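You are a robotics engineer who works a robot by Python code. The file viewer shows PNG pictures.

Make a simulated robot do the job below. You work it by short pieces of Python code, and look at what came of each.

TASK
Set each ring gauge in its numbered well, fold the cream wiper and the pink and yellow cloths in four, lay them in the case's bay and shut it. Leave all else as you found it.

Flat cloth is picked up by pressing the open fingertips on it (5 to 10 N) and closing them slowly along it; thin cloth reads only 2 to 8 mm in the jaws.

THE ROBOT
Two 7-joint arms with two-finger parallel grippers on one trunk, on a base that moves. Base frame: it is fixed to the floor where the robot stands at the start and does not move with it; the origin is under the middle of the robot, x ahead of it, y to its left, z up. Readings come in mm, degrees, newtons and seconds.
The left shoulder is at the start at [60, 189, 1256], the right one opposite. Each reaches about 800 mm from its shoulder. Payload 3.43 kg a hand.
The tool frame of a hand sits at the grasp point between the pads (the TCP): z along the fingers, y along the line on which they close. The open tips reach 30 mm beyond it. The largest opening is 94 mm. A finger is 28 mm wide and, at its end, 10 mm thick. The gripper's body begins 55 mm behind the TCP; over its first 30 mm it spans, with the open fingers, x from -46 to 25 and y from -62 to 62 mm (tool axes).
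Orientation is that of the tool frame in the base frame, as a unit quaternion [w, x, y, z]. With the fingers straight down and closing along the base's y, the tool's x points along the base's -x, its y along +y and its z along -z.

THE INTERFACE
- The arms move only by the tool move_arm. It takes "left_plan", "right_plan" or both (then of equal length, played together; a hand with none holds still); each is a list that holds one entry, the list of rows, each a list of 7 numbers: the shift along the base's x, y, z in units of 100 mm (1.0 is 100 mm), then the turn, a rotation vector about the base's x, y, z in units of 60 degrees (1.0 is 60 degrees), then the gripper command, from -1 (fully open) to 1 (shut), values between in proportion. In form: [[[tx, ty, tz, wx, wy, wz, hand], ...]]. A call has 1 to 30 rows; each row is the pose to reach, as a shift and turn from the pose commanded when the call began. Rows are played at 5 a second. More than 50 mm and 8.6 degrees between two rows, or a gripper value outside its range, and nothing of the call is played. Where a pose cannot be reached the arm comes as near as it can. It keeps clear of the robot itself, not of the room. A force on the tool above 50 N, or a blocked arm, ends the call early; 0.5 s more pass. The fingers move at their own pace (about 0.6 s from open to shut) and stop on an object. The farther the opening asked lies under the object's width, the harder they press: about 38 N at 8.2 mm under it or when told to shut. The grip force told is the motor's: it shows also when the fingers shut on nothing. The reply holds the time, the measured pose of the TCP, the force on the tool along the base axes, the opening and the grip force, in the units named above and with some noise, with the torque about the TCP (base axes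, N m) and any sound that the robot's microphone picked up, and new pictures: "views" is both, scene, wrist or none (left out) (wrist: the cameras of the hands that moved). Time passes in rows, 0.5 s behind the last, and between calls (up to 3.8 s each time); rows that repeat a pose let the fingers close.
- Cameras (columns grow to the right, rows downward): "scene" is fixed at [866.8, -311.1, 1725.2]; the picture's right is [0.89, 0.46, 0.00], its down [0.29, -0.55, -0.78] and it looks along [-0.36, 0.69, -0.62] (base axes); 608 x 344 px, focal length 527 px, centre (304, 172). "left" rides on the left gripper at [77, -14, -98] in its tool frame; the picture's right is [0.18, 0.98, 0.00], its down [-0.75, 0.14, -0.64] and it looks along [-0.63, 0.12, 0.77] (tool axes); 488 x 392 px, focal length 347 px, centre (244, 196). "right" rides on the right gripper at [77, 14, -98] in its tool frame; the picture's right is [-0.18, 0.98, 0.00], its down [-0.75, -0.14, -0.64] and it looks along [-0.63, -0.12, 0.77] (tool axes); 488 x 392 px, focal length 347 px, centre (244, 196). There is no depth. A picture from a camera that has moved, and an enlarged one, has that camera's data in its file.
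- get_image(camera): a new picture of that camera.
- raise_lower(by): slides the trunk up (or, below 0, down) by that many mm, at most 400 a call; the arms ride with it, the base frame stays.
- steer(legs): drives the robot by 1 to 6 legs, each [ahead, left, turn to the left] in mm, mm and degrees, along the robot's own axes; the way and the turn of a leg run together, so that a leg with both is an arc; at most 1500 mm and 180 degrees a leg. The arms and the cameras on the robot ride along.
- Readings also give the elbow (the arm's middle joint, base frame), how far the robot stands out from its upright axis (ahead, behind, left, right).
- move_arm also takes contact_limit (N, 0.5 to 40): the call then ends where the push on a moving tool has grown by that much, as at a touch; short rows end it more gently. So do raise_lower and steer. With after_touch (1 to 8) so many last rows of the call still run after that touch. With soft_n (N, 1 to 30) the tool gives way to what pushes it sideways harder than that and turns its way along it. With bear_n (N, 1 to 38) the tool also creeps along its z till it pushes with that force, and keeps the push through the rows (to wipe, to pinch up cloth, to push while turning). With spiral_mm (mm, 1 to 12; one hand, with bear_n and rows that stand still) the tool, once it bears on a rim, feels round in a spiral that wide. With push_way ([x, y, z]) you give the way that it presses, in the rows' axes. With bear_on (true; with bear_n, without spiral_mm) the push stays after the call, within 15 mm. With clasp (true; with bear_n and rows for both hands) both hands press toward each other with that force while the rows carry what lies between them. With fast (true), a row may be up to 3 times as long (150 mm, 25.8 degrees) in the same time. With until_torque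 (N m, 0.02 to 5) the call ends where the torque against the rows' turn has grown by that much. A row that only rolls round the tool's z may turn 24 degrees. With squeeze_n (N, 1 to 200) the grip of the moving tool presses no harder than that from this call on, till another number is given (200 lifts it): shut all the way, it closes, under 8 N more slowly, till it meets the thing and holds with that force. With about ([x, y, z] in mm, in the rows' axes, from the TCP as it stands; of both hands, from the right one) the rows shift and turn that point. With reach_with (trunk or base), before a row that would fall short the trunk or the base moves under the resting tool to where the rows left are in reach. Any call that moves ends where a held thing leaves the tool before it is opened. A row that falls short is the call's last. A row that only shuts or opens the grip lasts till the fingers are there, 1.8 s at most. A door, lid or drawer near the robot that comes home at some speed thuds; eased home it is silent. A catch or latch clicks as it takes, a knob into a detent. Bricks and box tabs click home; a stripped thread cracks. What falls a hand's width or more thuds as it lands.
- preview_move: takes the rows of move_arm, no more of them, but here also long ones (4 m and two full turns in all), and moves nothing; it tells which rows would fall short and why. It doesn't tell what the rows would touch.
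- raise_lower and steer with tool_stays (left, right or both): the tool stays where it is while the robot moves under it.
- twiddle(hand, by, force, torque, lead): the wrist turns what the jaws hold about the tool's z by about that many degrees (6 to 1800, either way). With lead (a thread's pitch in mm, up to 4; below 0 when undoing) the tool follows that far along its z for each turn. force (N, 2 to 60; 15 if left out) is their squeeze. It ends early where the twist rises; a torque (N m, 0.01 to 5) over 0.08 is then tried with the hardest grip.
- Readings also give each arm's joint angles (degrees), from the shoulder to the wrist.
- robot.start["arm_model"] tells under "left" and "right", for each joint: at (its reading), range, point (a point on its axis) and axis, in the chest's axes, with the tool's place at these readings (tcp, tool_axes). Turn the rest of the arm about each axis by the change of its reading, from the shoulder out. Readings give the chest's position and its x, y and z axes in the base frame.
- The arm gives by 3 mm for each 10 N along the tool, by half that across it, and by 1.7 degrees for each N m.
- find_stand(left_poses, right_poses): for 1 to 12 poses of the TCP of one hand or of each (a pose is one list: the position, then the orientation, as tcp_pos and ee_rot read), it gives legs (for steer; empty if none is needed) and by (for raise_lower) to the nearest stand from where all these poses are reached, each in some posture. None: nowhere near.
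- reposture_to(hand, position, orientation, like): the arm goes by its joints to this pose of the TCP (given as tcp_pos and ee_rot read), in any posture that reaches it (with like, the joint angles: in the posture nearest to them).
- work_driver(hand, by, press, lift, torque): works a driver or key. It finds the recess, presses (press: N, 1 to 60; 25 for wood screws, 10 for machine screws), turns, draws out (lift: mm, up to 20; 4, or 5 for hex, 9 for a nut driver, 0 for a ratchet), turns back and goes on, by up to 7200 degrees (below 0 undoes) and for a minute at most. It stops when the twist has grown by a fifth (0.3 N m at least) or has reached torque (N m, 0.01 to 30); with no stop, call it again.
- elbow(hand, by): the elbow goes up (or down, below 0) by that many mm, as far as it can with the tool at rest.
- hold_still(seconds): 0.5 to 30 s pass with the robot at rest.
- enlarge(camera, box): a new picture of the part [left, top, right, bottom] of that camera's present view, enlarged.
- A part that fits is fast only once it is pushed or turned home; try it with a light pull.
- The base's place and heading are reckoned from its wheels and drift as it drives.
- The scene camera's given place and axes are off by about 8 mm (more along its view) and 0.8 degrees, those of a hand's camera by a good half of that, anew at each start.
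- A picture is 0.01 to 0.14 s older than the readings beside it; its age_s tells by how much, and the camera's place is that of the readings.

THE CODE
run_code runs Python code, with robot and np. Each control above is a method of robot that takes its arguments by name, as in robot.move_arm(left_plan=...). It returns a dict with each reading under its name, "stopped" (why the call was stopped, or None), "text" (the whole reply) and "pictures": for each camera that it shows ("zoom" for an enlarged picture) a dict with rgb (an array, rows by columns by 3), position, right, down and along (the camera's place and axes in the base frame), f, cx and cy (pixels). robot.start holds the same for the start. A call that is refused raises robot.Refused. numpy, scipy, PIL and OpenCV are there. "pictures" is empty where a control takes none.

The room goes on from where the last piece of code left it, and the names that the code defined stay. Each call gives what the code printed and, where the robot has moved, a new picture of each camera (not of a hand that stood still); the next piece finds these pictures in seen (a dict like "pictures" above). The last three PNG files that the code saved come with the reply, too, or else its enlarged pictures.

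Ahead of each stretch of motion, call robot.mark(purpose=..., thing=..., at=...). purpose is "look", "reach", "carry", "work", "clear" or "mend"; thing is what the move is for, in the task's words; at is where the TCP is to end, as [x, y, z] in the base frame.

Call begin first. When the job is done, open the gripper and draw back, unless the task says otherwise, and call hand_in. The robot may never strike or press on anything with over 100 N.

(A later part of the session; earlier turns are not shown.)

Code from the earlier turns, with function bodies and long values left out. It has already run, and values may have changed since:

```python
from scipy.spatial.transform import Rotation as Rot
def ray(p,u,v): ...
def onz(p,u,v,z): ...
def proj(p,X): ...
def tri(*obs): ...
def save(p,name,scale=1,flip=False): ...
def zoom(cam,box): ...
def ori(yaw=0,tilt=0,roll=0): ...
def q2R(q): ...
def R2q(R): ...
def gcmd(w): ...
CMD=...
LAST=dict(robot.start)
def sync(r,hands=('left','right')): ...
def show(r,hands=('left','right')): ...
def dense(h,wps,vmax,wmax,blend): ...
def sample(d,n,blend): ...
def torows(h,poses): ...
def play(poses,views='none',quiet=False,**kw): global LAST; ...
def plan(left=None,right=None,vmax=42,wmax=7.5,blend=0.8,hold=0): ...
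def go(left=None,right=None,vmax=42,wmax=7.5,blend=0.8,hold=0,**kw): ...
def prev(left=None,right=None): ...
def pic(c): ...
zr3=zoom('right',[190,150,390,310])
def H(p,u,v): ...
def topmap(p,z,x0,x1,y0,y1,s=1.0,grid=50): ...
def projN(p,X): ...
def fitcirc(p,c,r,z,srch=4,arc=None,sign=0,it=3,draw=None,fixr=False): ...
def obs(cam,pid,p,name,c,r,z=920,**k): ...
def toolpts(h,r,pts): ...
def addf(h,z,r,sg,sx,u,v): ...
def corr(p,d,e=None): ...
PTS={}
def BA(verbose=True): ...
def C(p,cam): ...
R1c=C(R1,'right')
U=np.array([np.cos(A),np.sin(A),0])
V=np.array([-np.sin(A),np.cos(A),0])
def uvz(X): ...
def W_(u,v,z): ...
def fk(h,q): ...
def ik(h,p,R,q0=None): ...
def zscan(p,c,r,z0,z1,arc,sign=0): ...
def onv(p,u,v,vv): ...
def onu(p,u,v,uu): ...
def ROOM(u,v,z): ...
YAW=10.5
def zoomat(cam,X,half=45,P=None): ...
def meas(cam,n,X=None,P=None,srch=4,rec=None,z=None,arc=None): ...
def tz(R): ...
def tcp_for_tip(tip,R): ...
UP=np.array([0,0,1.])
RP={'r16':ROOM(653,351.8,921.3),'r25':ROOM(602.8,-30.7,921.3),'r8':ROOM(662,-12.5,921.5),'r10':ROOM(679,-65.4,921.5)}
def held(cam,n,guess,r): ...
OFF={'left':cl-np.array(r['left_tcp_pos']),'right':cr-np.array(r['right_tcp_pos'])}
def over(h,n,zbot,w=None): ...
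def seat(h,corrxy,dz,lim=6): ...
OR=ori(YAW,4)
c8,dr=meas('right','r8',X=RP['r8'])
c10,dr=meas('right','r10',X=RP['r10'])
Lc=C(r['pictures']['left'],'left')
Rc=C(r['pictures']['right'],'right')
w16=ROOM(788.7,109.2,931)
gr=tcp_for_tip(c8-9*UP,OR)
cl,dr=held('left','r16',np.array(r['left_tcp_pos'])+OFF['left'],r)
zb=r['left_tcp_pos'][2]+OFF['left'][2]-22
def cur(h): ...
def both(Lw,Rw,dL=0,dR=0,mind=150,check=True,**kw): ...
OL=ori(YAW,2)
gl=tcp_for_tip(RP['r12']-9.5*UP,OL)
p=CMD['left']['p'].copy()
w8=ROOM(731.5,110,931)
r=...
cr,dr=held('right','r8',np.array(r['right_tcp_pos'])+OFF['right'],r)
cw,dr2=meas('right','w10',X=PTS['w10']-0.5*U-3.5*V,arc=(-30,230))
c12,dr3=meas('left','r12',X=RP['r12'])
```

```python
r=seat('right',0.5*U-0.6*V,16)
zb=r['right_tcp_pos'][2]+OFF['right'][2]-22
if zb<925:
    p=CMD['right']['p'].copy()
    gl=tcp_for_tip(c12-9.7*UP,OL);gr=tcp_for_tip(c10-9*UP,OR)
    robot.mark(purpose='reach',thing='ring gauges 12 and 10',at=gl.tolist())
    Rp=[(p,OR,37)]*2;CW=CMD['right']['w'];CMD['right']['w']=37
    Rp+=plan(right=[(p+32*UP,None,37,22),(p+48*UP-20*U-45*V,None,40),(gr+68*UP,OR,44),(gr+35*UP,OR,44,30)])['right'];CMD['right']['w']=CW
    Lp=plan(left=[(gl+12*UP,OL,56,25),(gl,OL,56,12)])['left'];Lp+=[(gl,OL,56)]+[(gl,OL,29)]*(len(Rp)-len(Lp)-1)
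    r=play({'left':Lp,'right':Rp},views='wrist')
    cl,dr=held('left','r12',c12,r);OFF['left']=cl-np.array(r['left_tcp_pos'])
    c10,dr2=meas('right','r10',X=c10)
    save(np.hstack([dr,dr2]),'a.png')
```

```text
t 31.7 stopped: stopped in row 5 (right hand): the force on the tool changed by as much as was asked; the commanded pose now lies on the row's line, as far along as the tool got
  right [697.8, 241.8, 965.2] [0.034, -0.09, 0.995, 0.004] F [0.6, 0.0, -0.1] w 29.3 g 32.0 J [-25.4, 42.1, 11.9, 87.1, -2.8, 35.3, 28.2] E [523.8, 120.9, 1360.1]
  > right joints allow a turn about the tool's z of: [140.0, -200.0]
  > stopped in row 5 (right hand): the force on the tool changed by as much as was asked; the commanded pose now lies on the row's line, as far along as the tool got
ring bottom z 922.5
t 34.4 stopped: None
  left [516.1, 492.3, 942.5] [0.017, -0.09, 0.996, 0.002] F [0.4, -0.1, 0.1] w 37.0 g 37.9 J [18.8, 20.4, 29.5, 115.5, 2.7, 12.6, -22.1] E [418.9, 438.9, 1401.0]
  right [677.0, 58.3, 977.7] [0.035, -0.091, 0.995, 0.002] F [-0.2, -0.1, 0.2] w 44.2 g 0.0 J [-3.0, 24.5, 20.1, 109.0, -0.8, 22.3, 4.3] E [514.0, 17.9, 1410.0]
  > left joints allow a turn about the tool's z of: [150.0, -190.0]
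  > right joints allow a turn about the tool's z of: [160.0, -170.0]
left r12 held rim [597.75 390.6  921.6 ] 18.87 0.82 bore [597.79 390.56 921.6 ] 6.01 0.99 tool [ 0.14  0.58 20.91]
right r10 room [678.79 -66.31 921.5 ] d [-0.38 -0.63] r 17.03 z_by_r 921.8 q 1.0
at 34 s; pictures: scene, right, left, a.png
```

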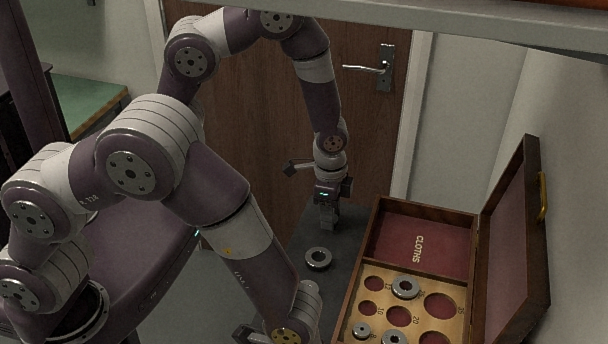

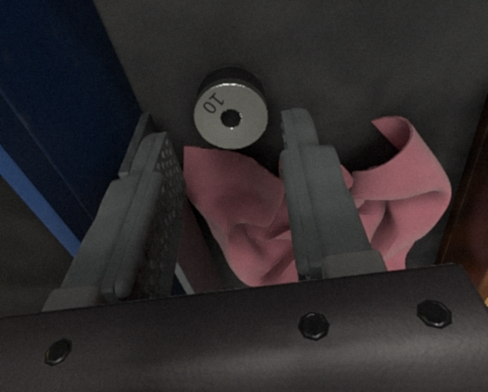

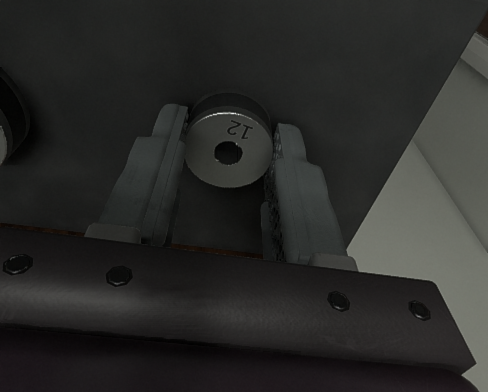

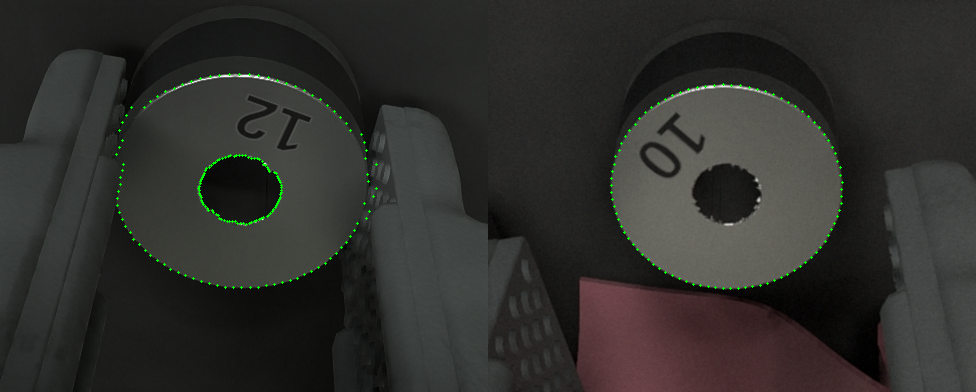

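```python
w12=PTS['w12']-1.9*U-1.0*V
gr=tcp_for_tip(c10-9*UP,OR)
robot.mark(purpose='carry',thing='ring gauge 12 (right hand grips ring gauge 10)',at=over('left','r12',921,w12).tolist())
Lp=plan(left=[(gl+65*UP,None,None,30),(over('left','r12',968,w12),None,None),(over('left','r12',935,w12),None,None,22)])['left']
Rp=plan(right=[(gr+12*UP,OR,44,20),(gr,OR,44,10)])['right'];Rp+=[(gr,OR,44)];Rp+=[(gr,OR,25)]*(len(Lp)-len(Rp))
r=play({'left':Lp,'right':Rp},views='wrist')
cl,dr=held('left','r12',np.array(r['left_tcp_pos'])+OFF['left'],r)
cw,dr2=meas('left','w10',X=PTS['w10']-1.9*U-1*V,arc=(120,380))
cr,dr3=held('right','r10',c10,r);OFF['right']=cr-np.array(r['right_tcp_pos'])
save(np.hstack([dr,dr2,dr3]),'a.png')
```

```text
t 37.7 stopped: None
  left [675.6, 356.9, 978.1] [0.019, -0.09, 0.996, 0.004] F [0.1, -0.2, -1.7] w 37.0 g 37.5 J [-9.1, 33.1, 18.1, 92.7, -1.1, 33.9, 9.4] E [478.1, 347.9, 1382.0]
  right [676.6, 57.7, 942.3] [0.034, -0.09, 0.995, 0.001] F [-0.1, 0.2, 0.8] w 33.0 g 37.8 J [-3.1, 28.9, 22.5, 107.3, -1.5, 17.3, 5.1] E [533.9, 24.0, 1388.1]
  > left joints allow a turn about the tool's z of: [180.0, -160.0]
  > right joints allow a turn about the tool's z of: [160.0, -170.0]
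left r12 held rim [729.9  228.35 957.2 ] 18.92 0.73 bore [729.89 228.2  957.2 ] 6.04 0.99 tool [ 0.24  0.46 20.91]
left w10 room [730.37 169.41 930.97] d [0.31 0.52] r 17.95 z_by_r 930.6 q 1.0
right r10 held rim [678.79 -67.34 921.5 ] 17.05 0.87 bore [678.84 -67.31 921.5 ] 5.0 1.0 tool [-1.59 -0.67 20.96]
at 38 s; pictures: scene, right, left, a.png
```

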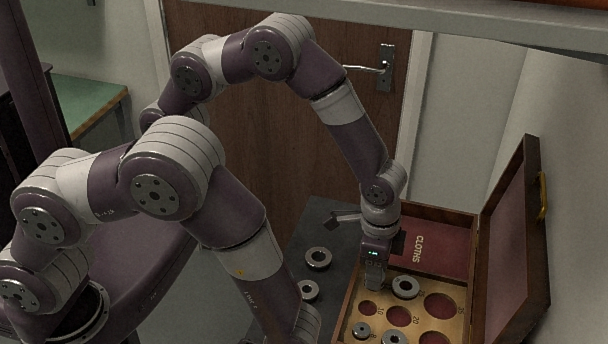

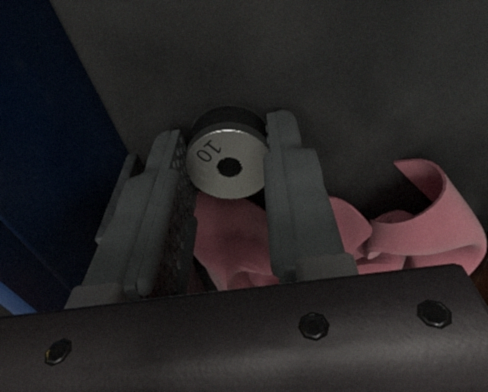

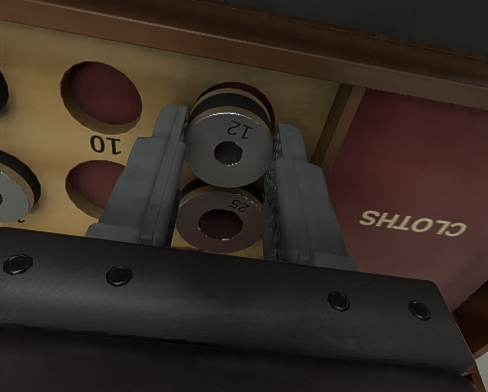

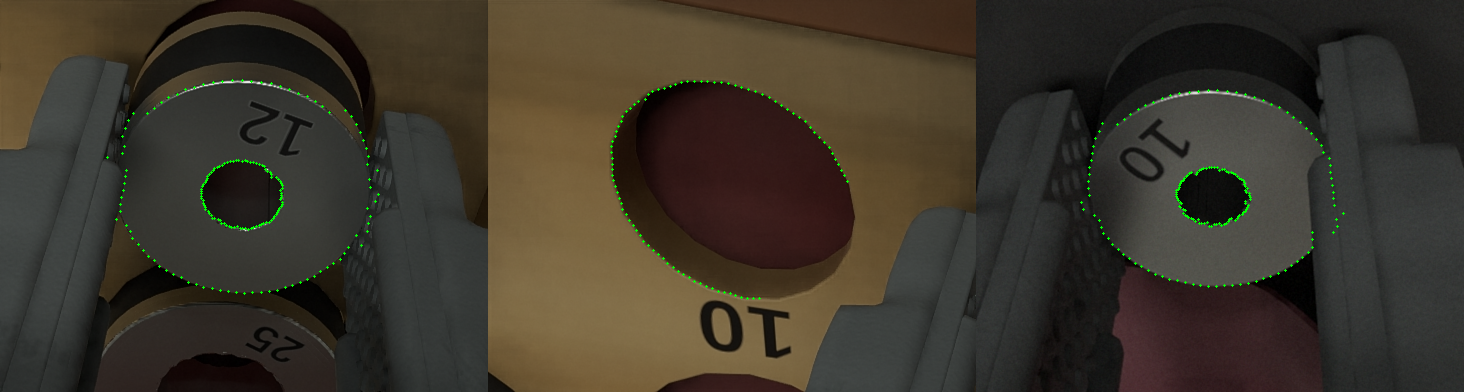

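```python
def seat(h,corrxy,dz,lim=6):
    p=CMD[h]['p']+corrxy;R=CMD[h]['R'];w=CMD[h]['w']
    ds=[1.5]+list(np.linspace(1.5,dz,5)[1:]);ps=[(p-UP*d,R,w) for d in ds]
    r=play({h:ps},contact_limit=lim)
    zb=r[h+'_tcp_pos'][2]+OFF[h][2]-22;print('ring bottom z',zb)
    return r,zb
r,zb=seat('left',0.45*U+1.9*V,17)
if zb<925:
    p=CMD['left']['p'].copy();w10=ROOM(731.4,167,931)
    robot.mark(purpose='clear',thing='ring gauge 12',at=(p+40*UP).tolist())
    r=play({'left':[(p,OL,45)]*2},quiet=True)
    OL=ori(YAW,8)
    robot.mark(purpose='carry',thing='ring gauge 10 (left hand draws back toward ring gauge 30)',at=over('right','r10',921,w10).tolist())
    r=both([(p+32*UP,None,45,22),(p+50*UP-25*U+25*V,None,50),(ROOM(595,335,1010),OL,74)],
       [(gr+65*UP,None,None,30),(over('right','r10',968,w10),None,None),(over('right','r10',935,w10),None,None,22)],dR=0,views='wrist')
    cr,dr=held('right','r10',np.array(r['right_tcp_pos'])+OFF['right'],r)
    cw,dr2=meas('right','w10',X=w10,arc=(150,230),srch=2.5)
    c30,dr3=meas('left','r30',X=PTS['r30']-1*U-0.5*V)
    save(np.hstack([dr,dr2,dr3]),'a.png')
```

```text
t 39.6 stopped: stopped in row 5 (left hand): the force on the tool changed by as much as was asked; the commanded pose now lies on the row's line, as far along as the tool got
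  left [676.1, 359.4, 964.4] [0.019, -0.09, 0.996, 0.004] F [-0.1, 0.3, -0.6] w 37.0 g 38.2 J [-8.7, 34.7, 18.9, 92.0, -1.1, 32.2, 9.0] E [485.2, 350.0, 1374.0]
  > left joints allow a turn about the tool's z of: [180.0, -160.0]
  > stopped in row 5 (left hand): the force on the tool changed by as much as was asked; the commanded pose now lies on the row's line, as far along as the tool got
ring bottom z 921.4977200920414
gap [301, 302, 302, 289, 272, 261, 254, 234, 216, 213, 213]
t 43.5 stopped: None
  left [523.5, 438.3, 1009.0] [0.07, -0.09, 0.993, 0.008] F [0.0, -0.1, 0.0] w 75.0 g 0.0 J [9.2, 4.7, 28.0, 124.8, 4.8, 14.4, -14.4] E [365.9, 384.9, 1449.8]
  right [684.8, 297.9, 977.5] [0.033, -0.091, 0.995, 0.002] F [-0.6, -0.1, -1.5] w 33.0 g 37.4 J [-31.7, 44.7, 11.2, 79.1, -3.1, 41.8, 34.5] E [511.0, 148.2, 1350.0]
  > left joints allow a turn about the tool's z of: [160.0, -190.0]
  > right joints allow a turn about the tool's z of: [130.0, -200.0]
right r10 held rim [730.12 167.39 956.7 ] 17.0 0.8 bore [730.13 167.46 956.7 ] 4.97 0.99 tool [-1.12 -0.68 20.92]
right w10 room [731.39 166.48 931.  ] d [-0.01 -0.52] r 18.07 z_by_r 931.5 q 1.0
left r30 room [606.82 272.6  921.47] d [ 0.51 -0.23] r 27.23 z_by_r 919.7 q 0.9
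at 43 s; pictures: scene, right, left, a.png
```

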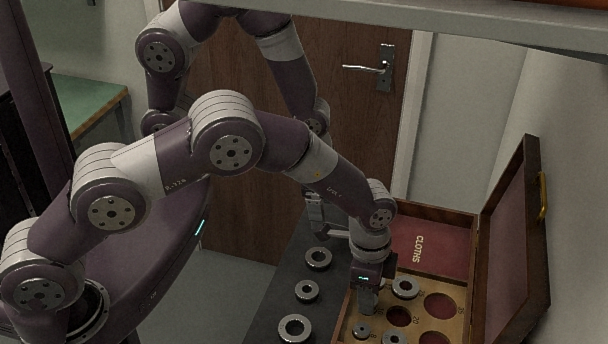

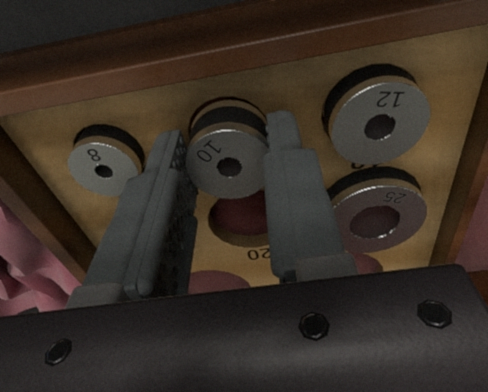

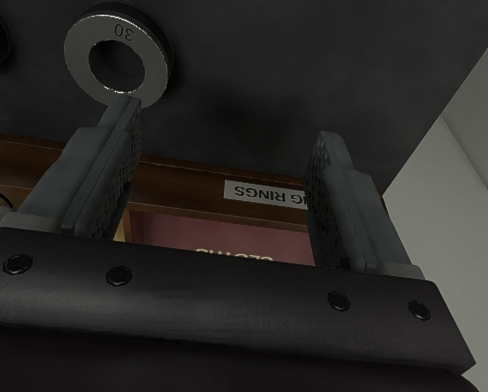

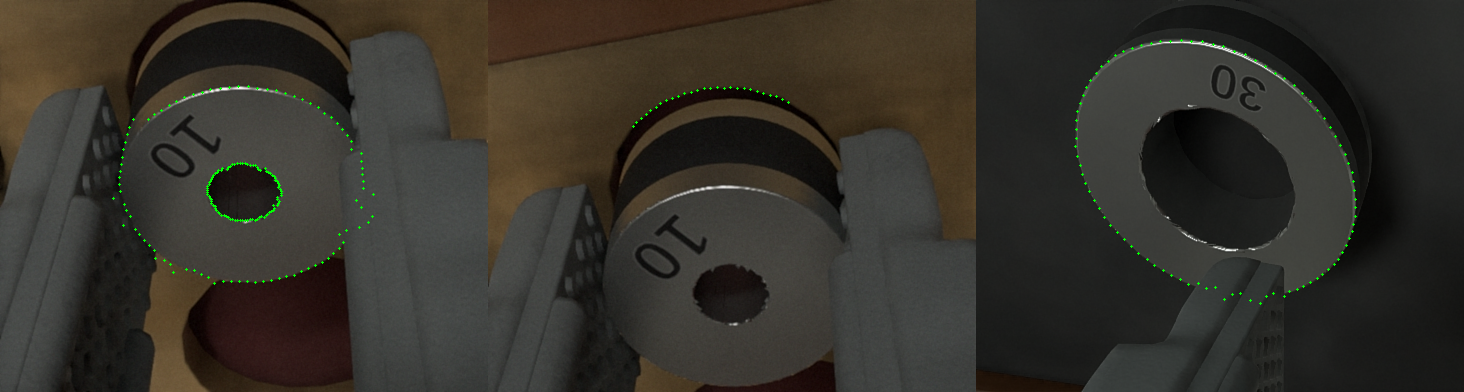

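```python
r,zb=seat('right',1.2*U-0.9*V,16)
if zb<925:
    p=CMD['right']['p'].copy()
    robot.mark(purpose='clear',thing='ring gauge 10',at=(p+40*UP).tolist())
    r=play({'right':[(p,OR,41)]*2},quiet=True)
    for t in(8,9,10):
        for zb_ in(958,935):
            O=ori(YAW,t);print(t,zb_,robot.preview_move(left_plan=[torows('left',[(tcp_for_tip(ROOM(858,129,zb_+22-8.5),O),O,60)])])['text'][:110])
```

```text
t 45.2 stopped: stopped in row 5 (right hand): the force on the tool changed by as much as was asked; the commanded pose now lies on the row's line, as far along as the tool got
  right [686.5, 297.0, 965.6] [0.033, -0.09, 0.995, 0.003] F [-0.1, 0.3, -0.4] w 33.0 g 38.0 J [-31.5, 46.1, 11.7, 78.4, -3.1, 40.6, 34.3] E [515.2, 149.9, 1342.0]
  > right joints allow a turn about the tool's z of: [130.0, -200.0]
  > stopped in row 5 (right hand): the force on the tool changed by as much as was asked; the commanded pose now lies on the row's line, as far along as the tool got
ring bottom z 922.8000000000001
8 958 left hand would fall short: row 1 (row 1: the arm would meet the other arm; short by 202.0 mm and 0.0 degrees;
8 935 left hand would fall short: row 1 (row 1: the arm would meet the other arm; short by 199.0 mm and 0.0 degrees;
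9 958 left hand would fall short: row 1 (row 1: the arm would meet the other arm; short by 202.0 mm and 1.0 degrees;
9 935 left hand would fall short: row 1 (row 1: the arm would meet the other arm; short by 197.0 mm and 1.0 degrees;
10 958 left hand would fall short: row 1 (row 1: the arm would meet the other arm; short by 202.0 mm and 1.0 degrees;
10 935 left hand would fall short: row 1 (row 1: the arm would meet the other arm; short by 197.0 mm and 1.0 degrees;
at 46 s; pictures: scene, right
```

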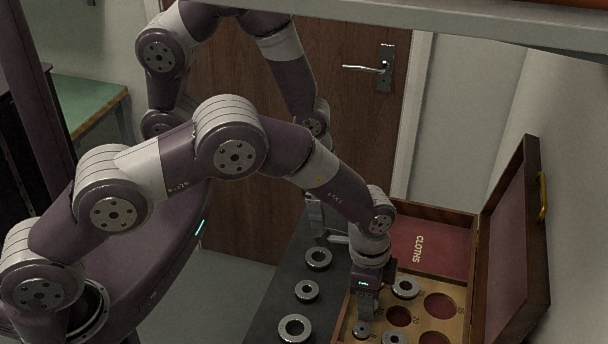

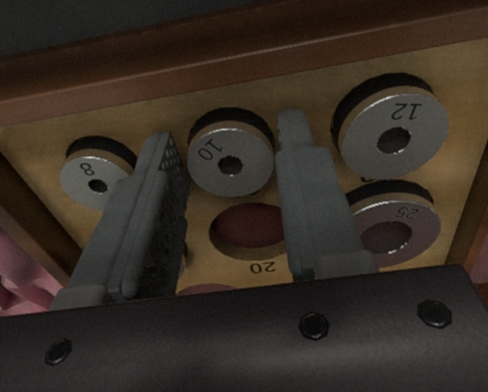

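```python
def chestT():
    return np.array(LAST['chest position']),np.array(LAST['chest axes'])
def ikw(h,p,R,cpos=None,cax=None):
    cp,ca=chestT(); cp=cp if cpos is None else cpos; ca=ca if cax is None else cax
    Rl=Rot.from_matrix(ca)*R; pl=ca@(np.array(p)-cp)
    az=np.degrees(np.arctan2(pl[1]-(189 if h=='left' else -189),pl[0]-60))
    q,e=ik(h,pl,Rl,[az if h=='left' else -az,40,10,70,0,40,0]);return q,e
for t in(8,9,10):
    O=ori(YAW,t);print(t,[round(ikw('left',tcp_for_tip(ROOM(858,129,zb_+22-8.5),O),O)[1],1) for zb_ in(965,955,935)])
OL=ori(YAW,9);gl=tcp_for_tip(c30-8.3*UP,OL)
robot.mark(purpose='reach',thing='ring gauge 30 (right hand clears toward the cloths)',at=gl.tolist())
r=both([(gl+45*UP,OL,74),(gl+30*UP,OL,74,25)],
       [(p+35*UP,None,41,22),(ROOM(670,60,1060),None,60),(ROOM(620,-200,1150),ori(YAW-5,4),94),(ROOM(600,-300,1150),ori(YAW-10,4),94)],dL=5,views='wrist')
c30,dr3=meas('left','r30',X=c30)
R3=C(r['pictures']['right'],'right')
zy3=zoomat('right',ROOM(655,-290,960),130);save(zy3,'a.png',2,True)
```

```text
8 [np.float64(0.0), np.float64(0.0), np.float64(0.0)]
9 [np.float64(0.0), np.float64(0.0), np.float64(0.0)]
10 [np.float64(0.0), np.float64(0.0), np.float64(0.0)]
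gap [215, 216, 224, 243, 265, 282, 286, 300, 336, 372, 409, 446, 484, 523, 559, 572]
t 50.5 stopped: None
  left [542.0, 378.3, 972.3] [0.078, -0.09, 0.993, 0.008] F [-0.1, -0.1, -0.1] w 75.0 g 0.1 J [-4.1, 10.1, 32.2, 122.4, -5.7, 6.3, 9.1] E [405.1, 360.0, 1426.8]
  right [644.8, -185.6, 1149.9] [0.036, -0.005, 0.999, 0.001] F [-0.1, -0.1, 0.1] w 93.9 g 0.1 J [37.5, 7.3, 10.6, 105.4, 2.5, 53.0, -28.6] E [409.0, -76.1, 1475.1]
  > left joints allow a turn about the tool's z of: [330.0, -170.0]
  > right joints allow a turn about the tool's z of: [200.0, -140.0]
left r30 room [606.86 272.43 921.47] d [ 0.04 -0.17] r 27.26 z_by_r 920.2 q 1.0
at 50 s; pictures: scene, right, left, a.png
```

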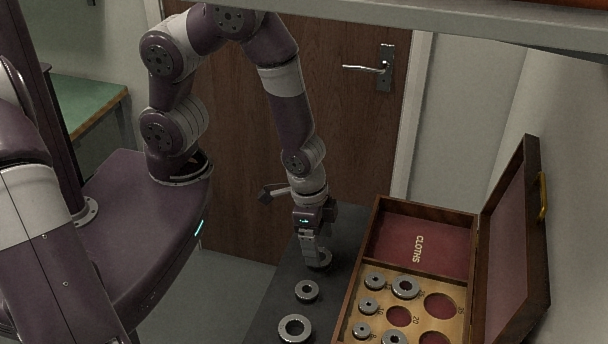

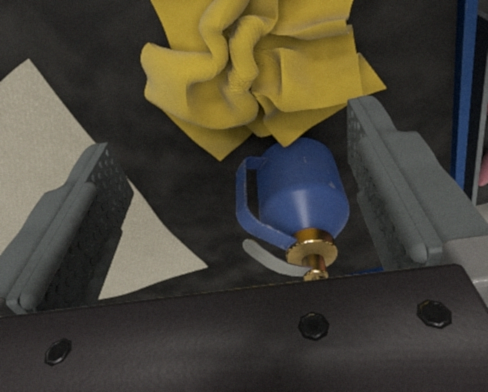

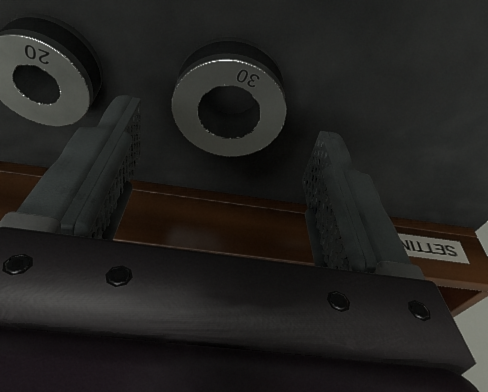

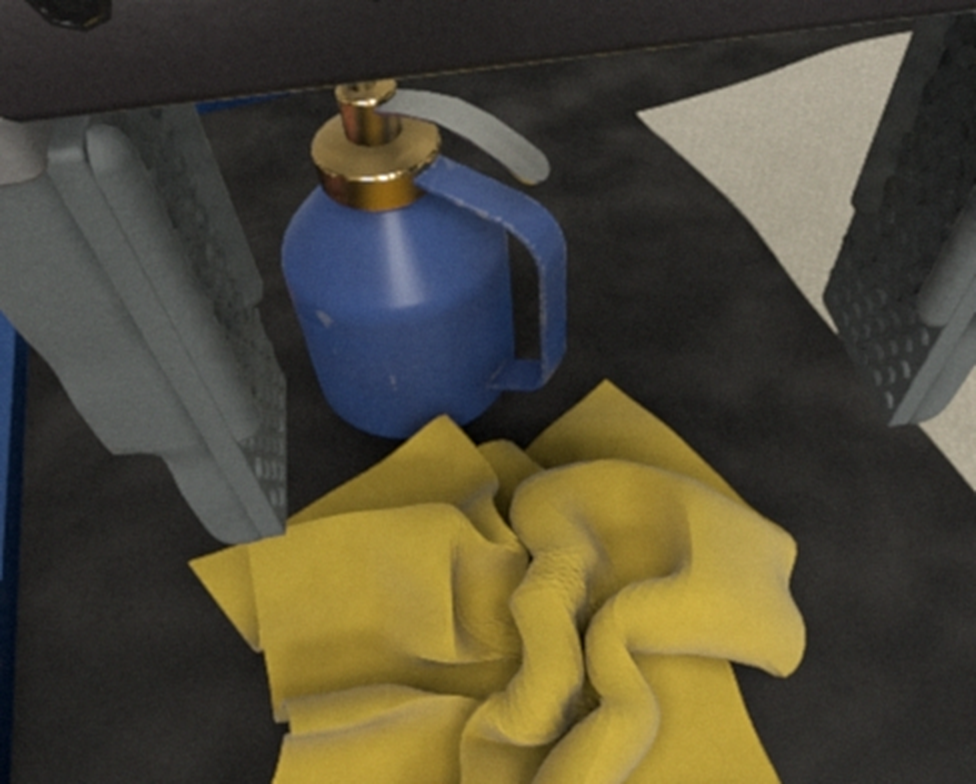

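```python
OL=ori(YAW,8);gl=tcp_for_tip(c30-8.6*UP,OL)
Lp=plan(left=[(gl+10*UP,OL,74,22),(gl,OL,74,10)])['left']+[(gl,OL,74)]+[(gl,OL,45)]*3
r=play({'left':Lp},views='wrist')
cl,dr=held('left','r30',c30,r);OFF['left']=cl-np.array(r['left_tcp_pos'])
if 52<r['left_gripper_width']<57:
    w30=ROOM(858,128.5,931)
    robot.mark(purpose='carry',thing='ring gauge 30',at=over('left','r30',921,w30).tolist())
    Lw=[(gl+62*UP,None,None,28),(over('left','r30',962,w30),None,None,38)]
    prev(Lw)
    r=go(Lw,views='wrist')
    cl,dr=held('left','r30',np.array(r['left_tcp_pos'])+OFF['left'],r)
    cw,dr2=meas('left','w30',X=w30,arc=(140,240),srch=5)
    cw2,dr3=meas('left','w35',X=PTS['w35']-2*U-1*V,arc=(30,250))
    save(np.hstack([dr,dr2,dr3]),'a.png')
```

```text
t 52.5 stopped: None
  left [542.7, 377.8, 941.6] [0.068, -0.092, 0.993, 0.011] F [0.3, -0.9, 0.0] w 53.9 g 33.2 J [-4.3, 11.8, 40.2, 115.9, -13.4, 4.2, 17.1] E [424.0, 361.1, 1403.0]
  > left joints allow a turn about the tool's z of: [340.0, -160.0]
left r30 held rim [606.62 273.01 921.47] 27.23 0.89 bore [606.56 272.97 921.47] 15.0 0.94 tool [-1.35  0.24 20.51]
every row is in reach
t 55.5 stopped: None
  left [815.9, 280.5, 1003.1] [0.069, -0.088, 0.994, 0.009] F [0.0, 0.0, -2.9] w 53.9 g 33.5 J [-17.9, 56.6, 5.7, 56.3, -3.2, 53.6, 18.7] E [533.1, 306.0, 1307.0]
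  > left joints allow a turn about the tool's z of: [190.0, -150.0]
left r30 held rim [857.55 127.69 982.97] 27.31 0.74 bore [857.5  127.54 982.97] 15.09 0.82 tool [-1.36  0.49 20.52]
left w30 room [857.74 129.48 931.  ] d [-0.26  0.98] r 28.2 z_by_r 929.3 q 1.0
left w35 room [857.93 215.33 930.97] d [-0.16  0.3 ] r 31.03 z_by_r 931.1 q 1.0
at 56 s; pictures: scene, left, a.png
```

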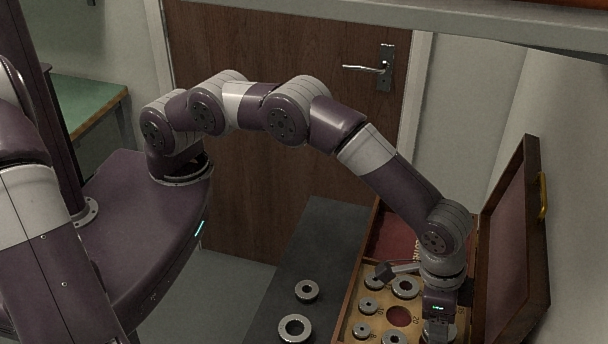

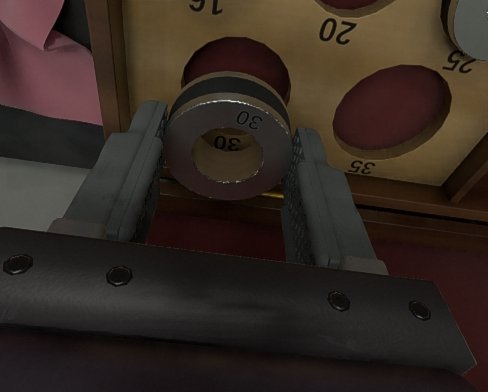

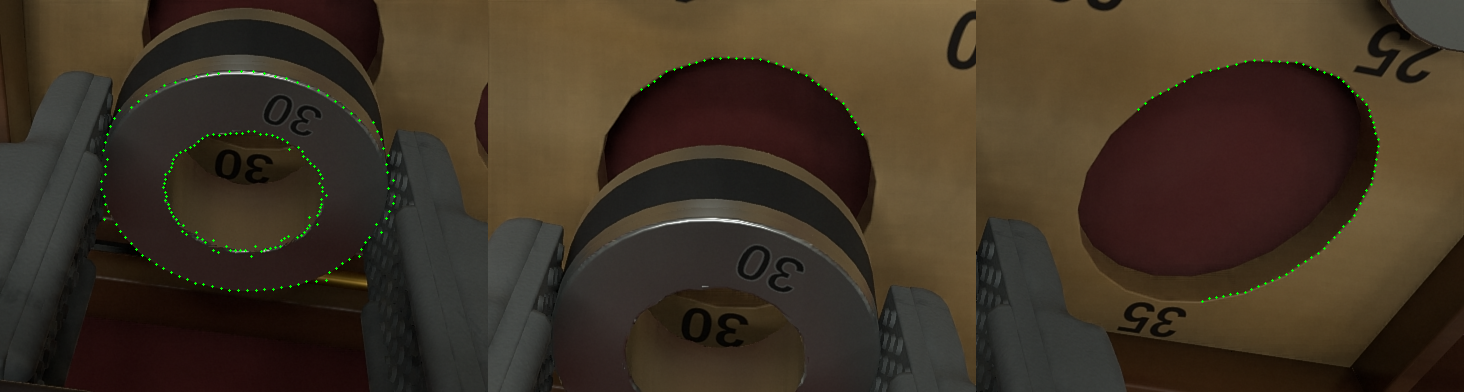

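```python
def seat2(h,corrxy,dz,lim=6):
    p=CMD[h]['p']+corrxy;R=CMD[h]['R'];w=CMD[h]['w']
    n=int(np.ceil(dz/4.5));ps=[(p-UP*dz*(i+1)/n,R,w) for i in range(n)]
    r=play({h:ps},contact_limit=lim)
    zb=r[h+'_tcp_pos'][2]+OFF[h][2]-22;print('ring bottom z',zb)
    return r,zb
r,zb=seat2('left',0.4*U+1.3*V,43)
if zb<925:
    p=CMD['left']['p'].copy()
    robot.mark(purpose='clear',thing='ring gauge 30',at=(p+40*UP).tolist())
    r=play({'left':[(p,OL,62)]*2},quiet=True,views='wrist');save(r['pictures']['left'],'b.png',1.5)
    c35=PTS['r35']-1*U-0.7*V;gl=tcp_for_tip(c35-8.6*UP,OL)
    robot.mark(purpose='reach',thing='ring gauge 35',at=gl.tolist())
    r=go([(p+30*UP,None,62,22),(p+45*UP-40*U,None,64),(gl+70*UP+15*U,OL,80),(gl+32*UP,OL,80,30)],views='wrist')
    c35,dr=meas('left','r35',X=c35);c20,dr2=meas('left','r20',X=PTS['r20']-1*U-0.7*V)
    save(np.hstack([dr,dr2]),'a.png')
```

```text
t 58.3 stopped: stopped in row 10 (left hand): the force on the tool changed by as much as was asked; the commanded pose now lies on the row's line, as far along as the tool got
  left [816.5, 282.5, 965.5] [0.069, -0.088, 0.994, 0.006] F [0.0, -0.2, -2.1] w 53.9 g 33.0 J [-17.6, 59.8, 7.3, 55.5, -3.0, 49.7, 18.5] E [540.9, 306.1, 1286.9]
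  > left joints allow a turn about the tool's z of: [190.0, -150.0]
  > stopped in row 10 (left hand): the force on the tool changed by as much as was asked; the commanded pose now lies on the row's line, as far along as the tool got
ring bottom z 923.3702466655097
t 61.3 stopped: None
  left [581.1, 203.4, 974.3] [0.069, -0.092, 0.993, 0.007] F [0.0, 0.1, -0.1] w 79.9 g 0.0 J [-35.8, 17.6, 30.8, 106.2, -14.4, 19.4, 48.8] E [418.1, 261.0, 1408.0]
  > left joints allow a turn about the tool's z of: [220.0, -120.0]
left r35 room [614.76  93.56 921.28] d [ 1.06 -0.19] r 29.85 z_by_r 920.6 q 1.0
left r20 room [609.29 183.61 921.42] d [ 0.7  -0.75] r 22.79 z_by_r 920.1 q 1.0
at 61 s; pictures: scene, left, b.png, a.png
```

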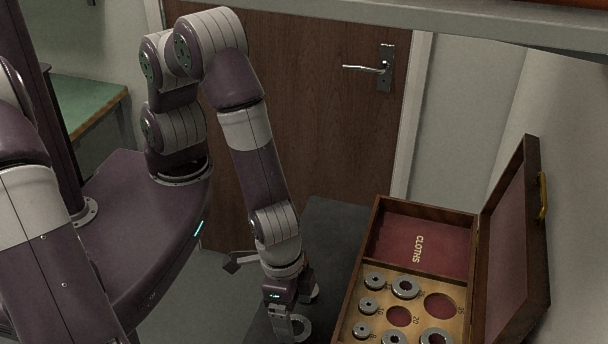

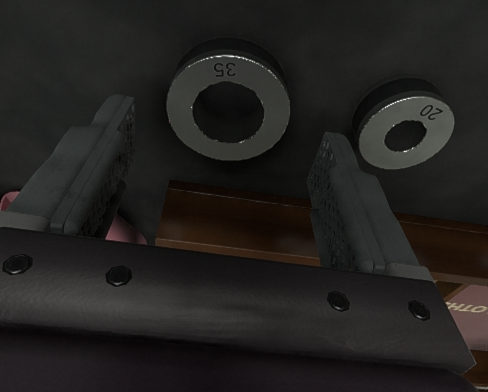

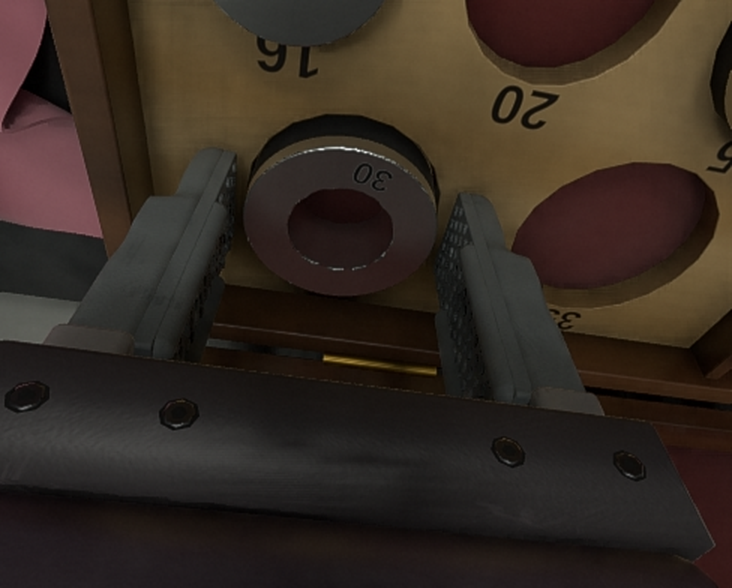

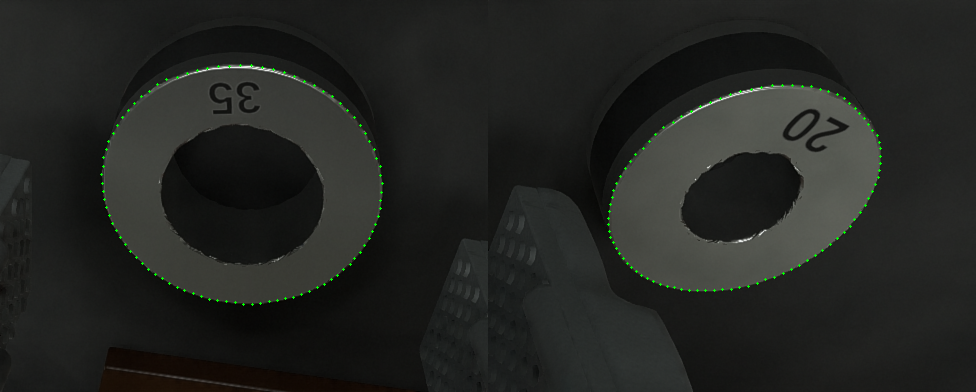

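```python
gl=tcp_for_tip(c35-8.6*UP,OL)
Lp=plan(left=[(gl+10*UP,OL,80,22),(gl,OL,80,10)])['left']+[(gl,OL,80)]+[(gl,OL,50)]*3
r=play({'left':Lp},views='wrist')
cl,dr=held('left','r35',c35,r);OFF['left']=cl-np.array(r['left_tcp_pos'])
if 57<r['left_gripper_width']<62:
    w35=ROOM(857.9,215.5,931)
    robot.mark(purpose='carry',thing='ring gauge 35',at=over('left','r35',921,w35).tolist())
    r=go([(gl+66*UP,None,None,28),(over('left','r35',962,w35),None,None,38)],views='wrist')
    cl,dr=held('left','r35',np.array(r['left_tcp_pos'])+OFF['left'],r)
    cw,dr2=meas('left','w35',X=w35,arc=(140,240),srch=3)
    save(np.hstack([dr,dr2]),'a.png')
```

```text
t 63.3 stopped: None
  left [582.4, 203.9, 942.6] [0.068, -0.092, 0.993, 0.008] F [-0.6, 0.3, 0.5] w 58.7 g 33.6 J [-35.7, 21.5, 33.9, 103.5, -18.0, 15.4, 52.5] E [434.9, 253.0, 1386.0]
  > left joints allow a turn about the tool's z of: [230.0, -120.0]
left r35 held rim [614.78  94.7  921.28] 29.92 0.91 bore [614.79  94.67 921.28] 17.5 0.98 tool [-2.02  0.27 21.8 ]
t 66.0 stopped: None
  left [799.1, 367.7, 1005.7] [0.068, -0.092, 0.993, 0.008] F [0.0, 0.0, -3.2] w 58.7 g 34.6 J [-8.6, 50.3, 10.0, 62.5, -1.7, 49.5, 9.3] E [523.0, 351.8, 1326.9]
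  > left joints allow a turn about the tool's z of: [180.0, -160.0]
left r35 held rim [857.72 216.27 984.38] 29.95 0.82 bore [857.53 216.23 984.38] 17.6 0.79 tool [-2.04  0.27 21.8 ]
left w35 room [857.39 215.15 931.  ] d [-0.51 -0.35] r 30.6 z_by_r 928.9 q 1.0
at 66 s; pictures: scene, left, a.png
```

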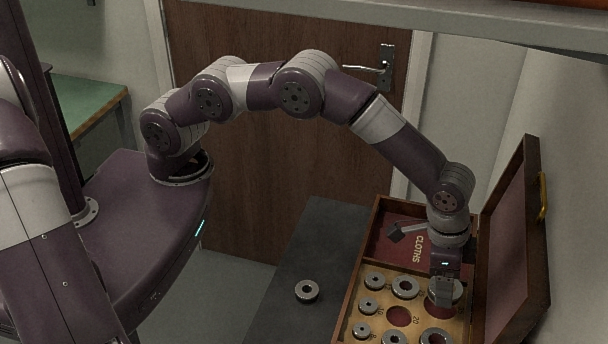

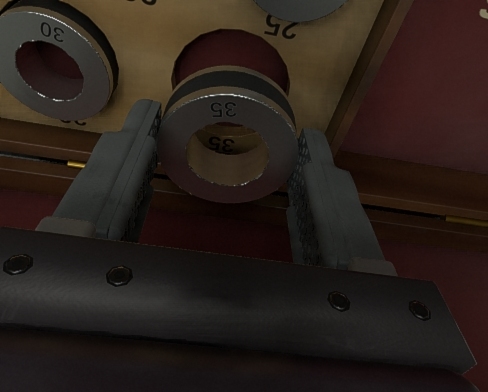

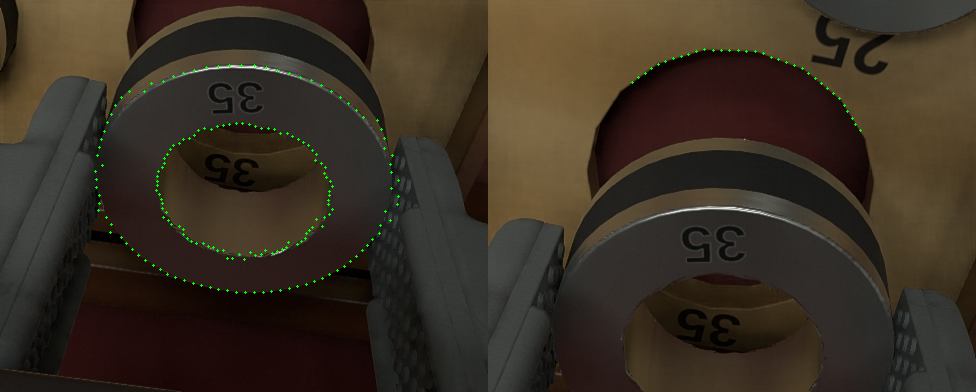

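```python
r,zb=seat2('left',0.0*U-1.0*V,44)
if zb<925:
    p=CMD['left']['p'].copy()
    robot.mark(purpose='clear',thing='ring gauge 35',at=(p+40*UP).tolist())
    r=play({'left':[(p,OL,66)]*2},quiet=True,views='wrist');save(r['pictures']['left'],'b.png',1.5)
    OL=ori(YAW,3);gl=tcp_for_tip(c20-9.5*UP,OL)
    robot.mark(purpose='reach',thing='ring gauge 20',at=gl.tolist())
    r=go([(p+30*UP,None,66,22),(p+45*UP-40*U,None,66),(gl+70*UP+15*U,OL,66),(gl+32*UP,OL,66,30)],views='wrist')
    c20,dr2=meas('left','r20',X=c20)
    save(dr2,'a.png')
```

```text
t 68.8 stopped: stopped in row 10 (left hand): the force on the tool changed by as much as was asked; the commanded pose now lies on the row's line, as far along as the tool got
  left [799.6, 366.9, 965.5] [0.069, -0.092, 0.993, 0.006] F [0.2, 0.1, -2.1] w 58.7 g 33.9 J [-8.6, 53.8, 11.7, 61.5, -1.6, 45.1, 9.3] E [533.0, 352.0, 1305.0]
  > left joints allow a turn about the tool's z of: [180.0, -160.0]
  > stopped in row 10 (left hand): the force on the tool changed by as much as was asked; the commanded pose now lies on the row's line, as far along as the tool got
ring bottom z 922.1839652548858
t 71.8 stopped: None
  left [563.9, 290.9, 974.0] [0.027, -0.091, 0.995, 0.005] F [0.1, 0.0, 0.0] w 65.8 g 0.1 J [-20.6, 13.4, 32.7, 111.6, -4.0, 19.5, 23.9] E [418.8, 311.0, 1416.0]
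  > left joints allow a turn about the tool's z of: [190.0, -140.0]
left r20 room [609.   183.88 921.42] d [-0.29  0.28] r 22.78 z_by_r 920.0 q 1.0
at 72 s; pictures: scene, left, b.png, a.png
```

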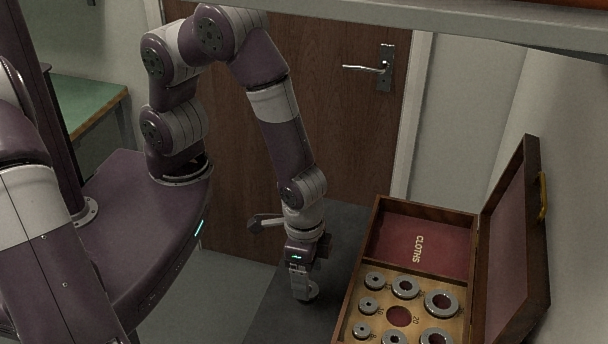

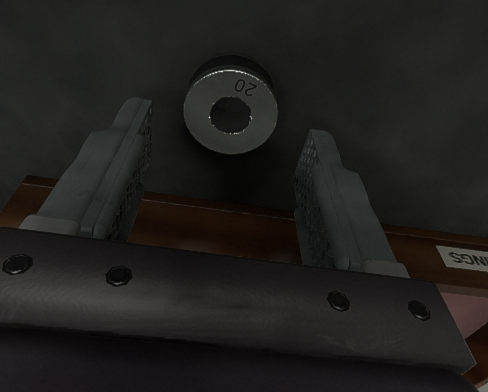

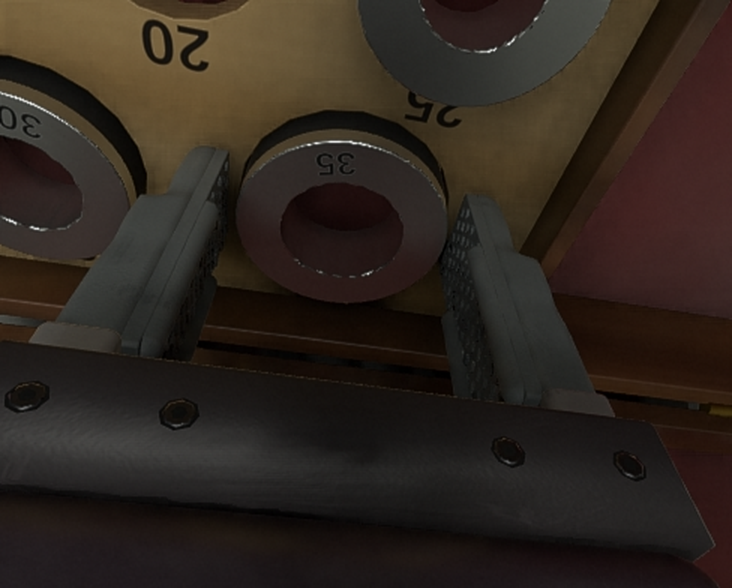

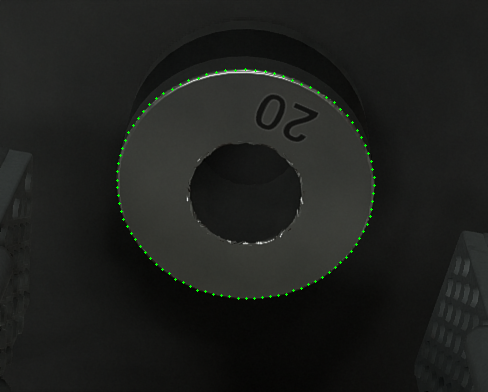

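```python
gl=tcp_for_tip(c20-9.3*UP,OL)
Lp=plan(left=[(gl+10*UP,OL,66,22),(gl,OL,66,10)])['left']+[(gl,OL,66)]+[(gl,OL,36)]*3
r=play({'left':Lp},views='wrist')
cl,dr=held('left','r20',c20,r);OFF['left']=cl-np.array(r['left_tcp_pos'])
if 43<r['left_gripper_width']<48:
    w20=ROOM(788.5,168.3,931)
    robot.mark(purpose='carry',thing='ring gauge 20',at=over('left','r20',921,w20).tolist())
    r=go([(gl+66*UP,None,None,28),(over('left','r20',964,w20)-4*U,None,None,38),(over('left','r20',950,w20),None,None,20)],views='wrist',blend=0.5)
    cl,dr=held('left','r20',np.array(r['left_tcp_pos'])+OFF['left'],r)
    cw,dr2=meas('left','w20',X=w20,arc=(140,240),srch=3)
    save(np.hstack([dr,dr2]),'a.png')
```

```text
t 73.8 stopped: None
  left [563.7, 290.8, 941.9] [0.025, -0.091, 0.996, 0.006] F [-0.5, 0.3, 0.0] w 44.9 g 34.6 J [-20.6, 17.9, 35.4, 109.4, -5.3, 14.8, 25.2] E [440.1, 306.9, 1394.9]
  > left joints allow a turn about the tool's z of: [200.0, -140.0]
left r20 held rim [609.   183.79 921.42] 22.74 0.89 bore [609.1  183.68 921.42] 10.0 0.99 tool [-0.7   0.44 20.55]
t 76.3 stopped: None
  left [742.7, 307.1, 992.1] [0.025, -0.092, 0.995, 0.006] F [0.1, -0.2, -2.7] w 44.9 g 34.7 J [-15.2, 41.9, 16.3, 72.9, -1.5, 46.1, 15.7] E [504.0, 321.0, 1349.1]
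  > left joints allow a turn about the tool's z of: [180.0, -150.0]
left r20 held rim [788.1  167.38 971.62] 22.76 0.71 bore [788.18 167.24 971.62] 10.0 1.0 tool [-0.83  0.62 20.55]
left w20 room [787.69 168.94 931.  ] d [-0.81  0.64] r 23.45 z_by_r 927.3 q 1.0
at 76 s; pictures: scene, left, a.png
```

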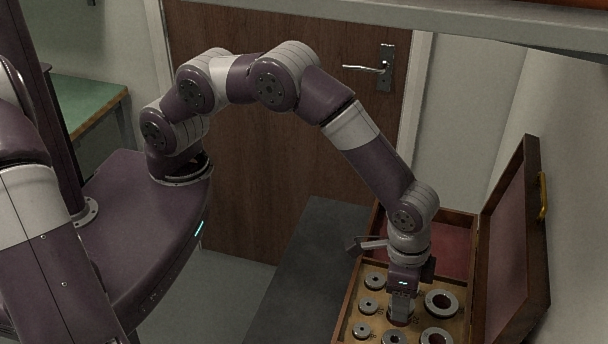

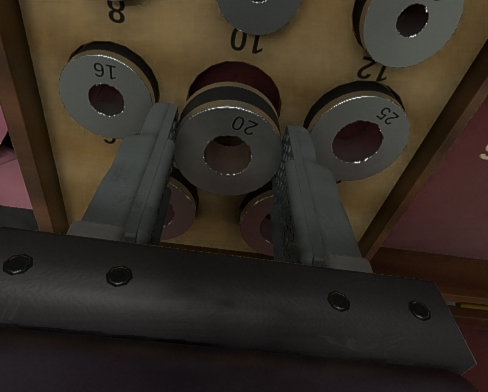

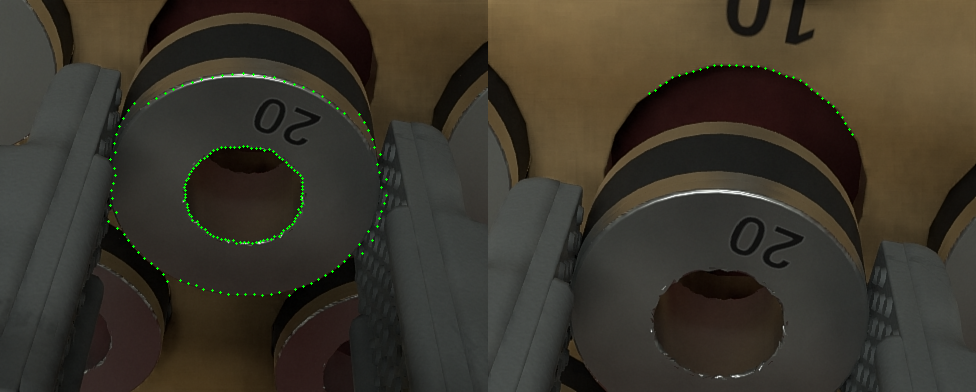

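```python
r,zb=seat2('left',0.1*U+1.3*V,32)
if zb<925:
    p=CMD['left']['p'].copy()
    robot.mark(purpose='clear',thing='ring gauge 20',at=(p+40*UP).tolist())
    r=play({'left':[(p,OL,49.5)]*2},views='wrist')
save(topmap(R3,957,560,1000,-560,-20,1.7),'a.png')
```

```text
t 78.7 stopped: stopped in row 8 (left hand): the force on the tool changed by as much as was asked; the commanded pose now lies on the row's line, as far along as the tool got
  left [742.1, 308.5, 964.4] [0.025, -0.091, 0.996, 0.006] F [0.2, 0.2, -2.4] w 44.9 g 34.2 J [-15.0, 44.2, 17.7, 72.4, -1.6, 42.9, 15.7] E [513.1, 321.2, 1335.2]
  > left joints allow a turn about the tool's z of: [180.0, -150.0]
  > stopped in row 8 (left hand): the force on the tool changed by as much as was asked; the commanded pose now lies on the row's line, as far along as the tool got
ring bottom z 921.9191050590675
t 79.4 stopped: None
  left [742.6, 308.5, 964.4] [0.026, -0.091, 0.995, 0.002] F [0.0, 0.1, 0.0] w 49.9 g 0.1 J [-14.8, 44.2, 17.7, 72.4, -1.0, 42.6, 15.1] E [513.0, 321.9, 1334.9]
  > left joints allow a turn about the tool's z of: [180.0, -150.0]
at 79 s; pictures: scene, left, a.png
```

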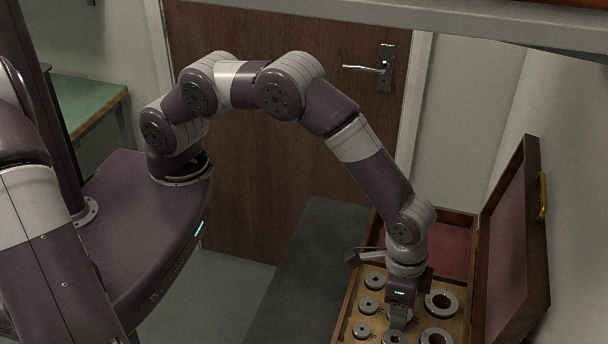

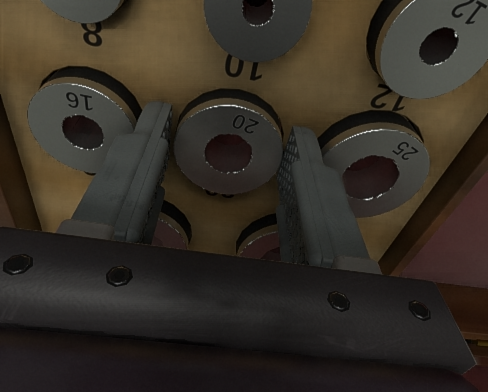

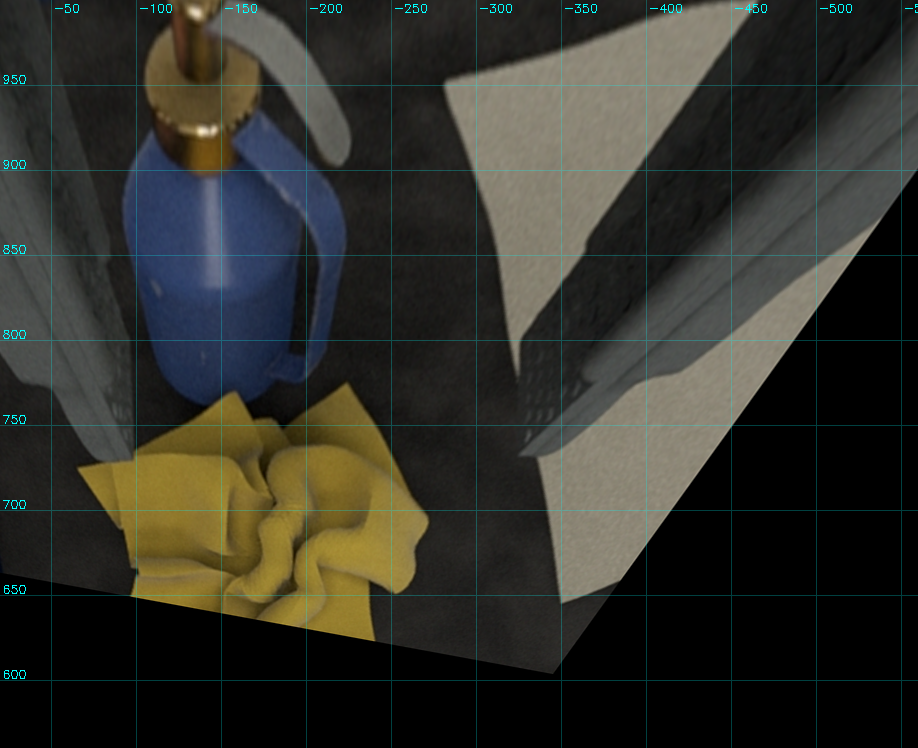

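```python
zr3c=C(zr3,'right')
zo=zoomat('right',ROOM(762,-300,1050),80);save(zr3,'a.png',2);save(zo,'b.png',2)
for n,o in dict(FL=[(R1c,224.5,251.5),(R3,208,266.5)],NL=[(R1c,133.5,160.5),(R3,29,59)],lever=[(R1c,250,254),(R3,246,242)],ycor=[(R1c,232.5,199.5),(R3,220.5,161)],ytip=[(R1c,270,195),(R3,287,147)],yl=[(R1c,323.5,166),(R3,386,89)]).items():
    X,e=tri(*o);print(n,uvz(X),e)
print(uvz(onz(R1c,111,282,957)),uvz(onz(R1c,0,215,957)),'mat corner',uvz(onz(R1c,110,297,965)),uvz(onz(R1c,8,241,965)))
```

```text
FL [ 866.75 -440.31  969.74] [0.6, 0.6]
NL [ 569.94 -456.41  964.42] [0.2, 0.2]
lever [ 697.6  -327.24 1088.26] [0.6, 0.6]
ycor [ 714.03 -357.5   967.09] [0.1, 0.1]
ytip [ 711.11 -290.79  981.55] [0.3, 0.3]
yl [ 697.81 -197.51  963.59] [1.1, 1.1]
[ 902.72 -755.72  957.  ] [ 596.05 -754.57  957.  ] mat corner [ 959.97 -801.27  965.  ] [ 656.69 -801.04  965.  ]
at 79 s; pictures: a.png, b.png
```

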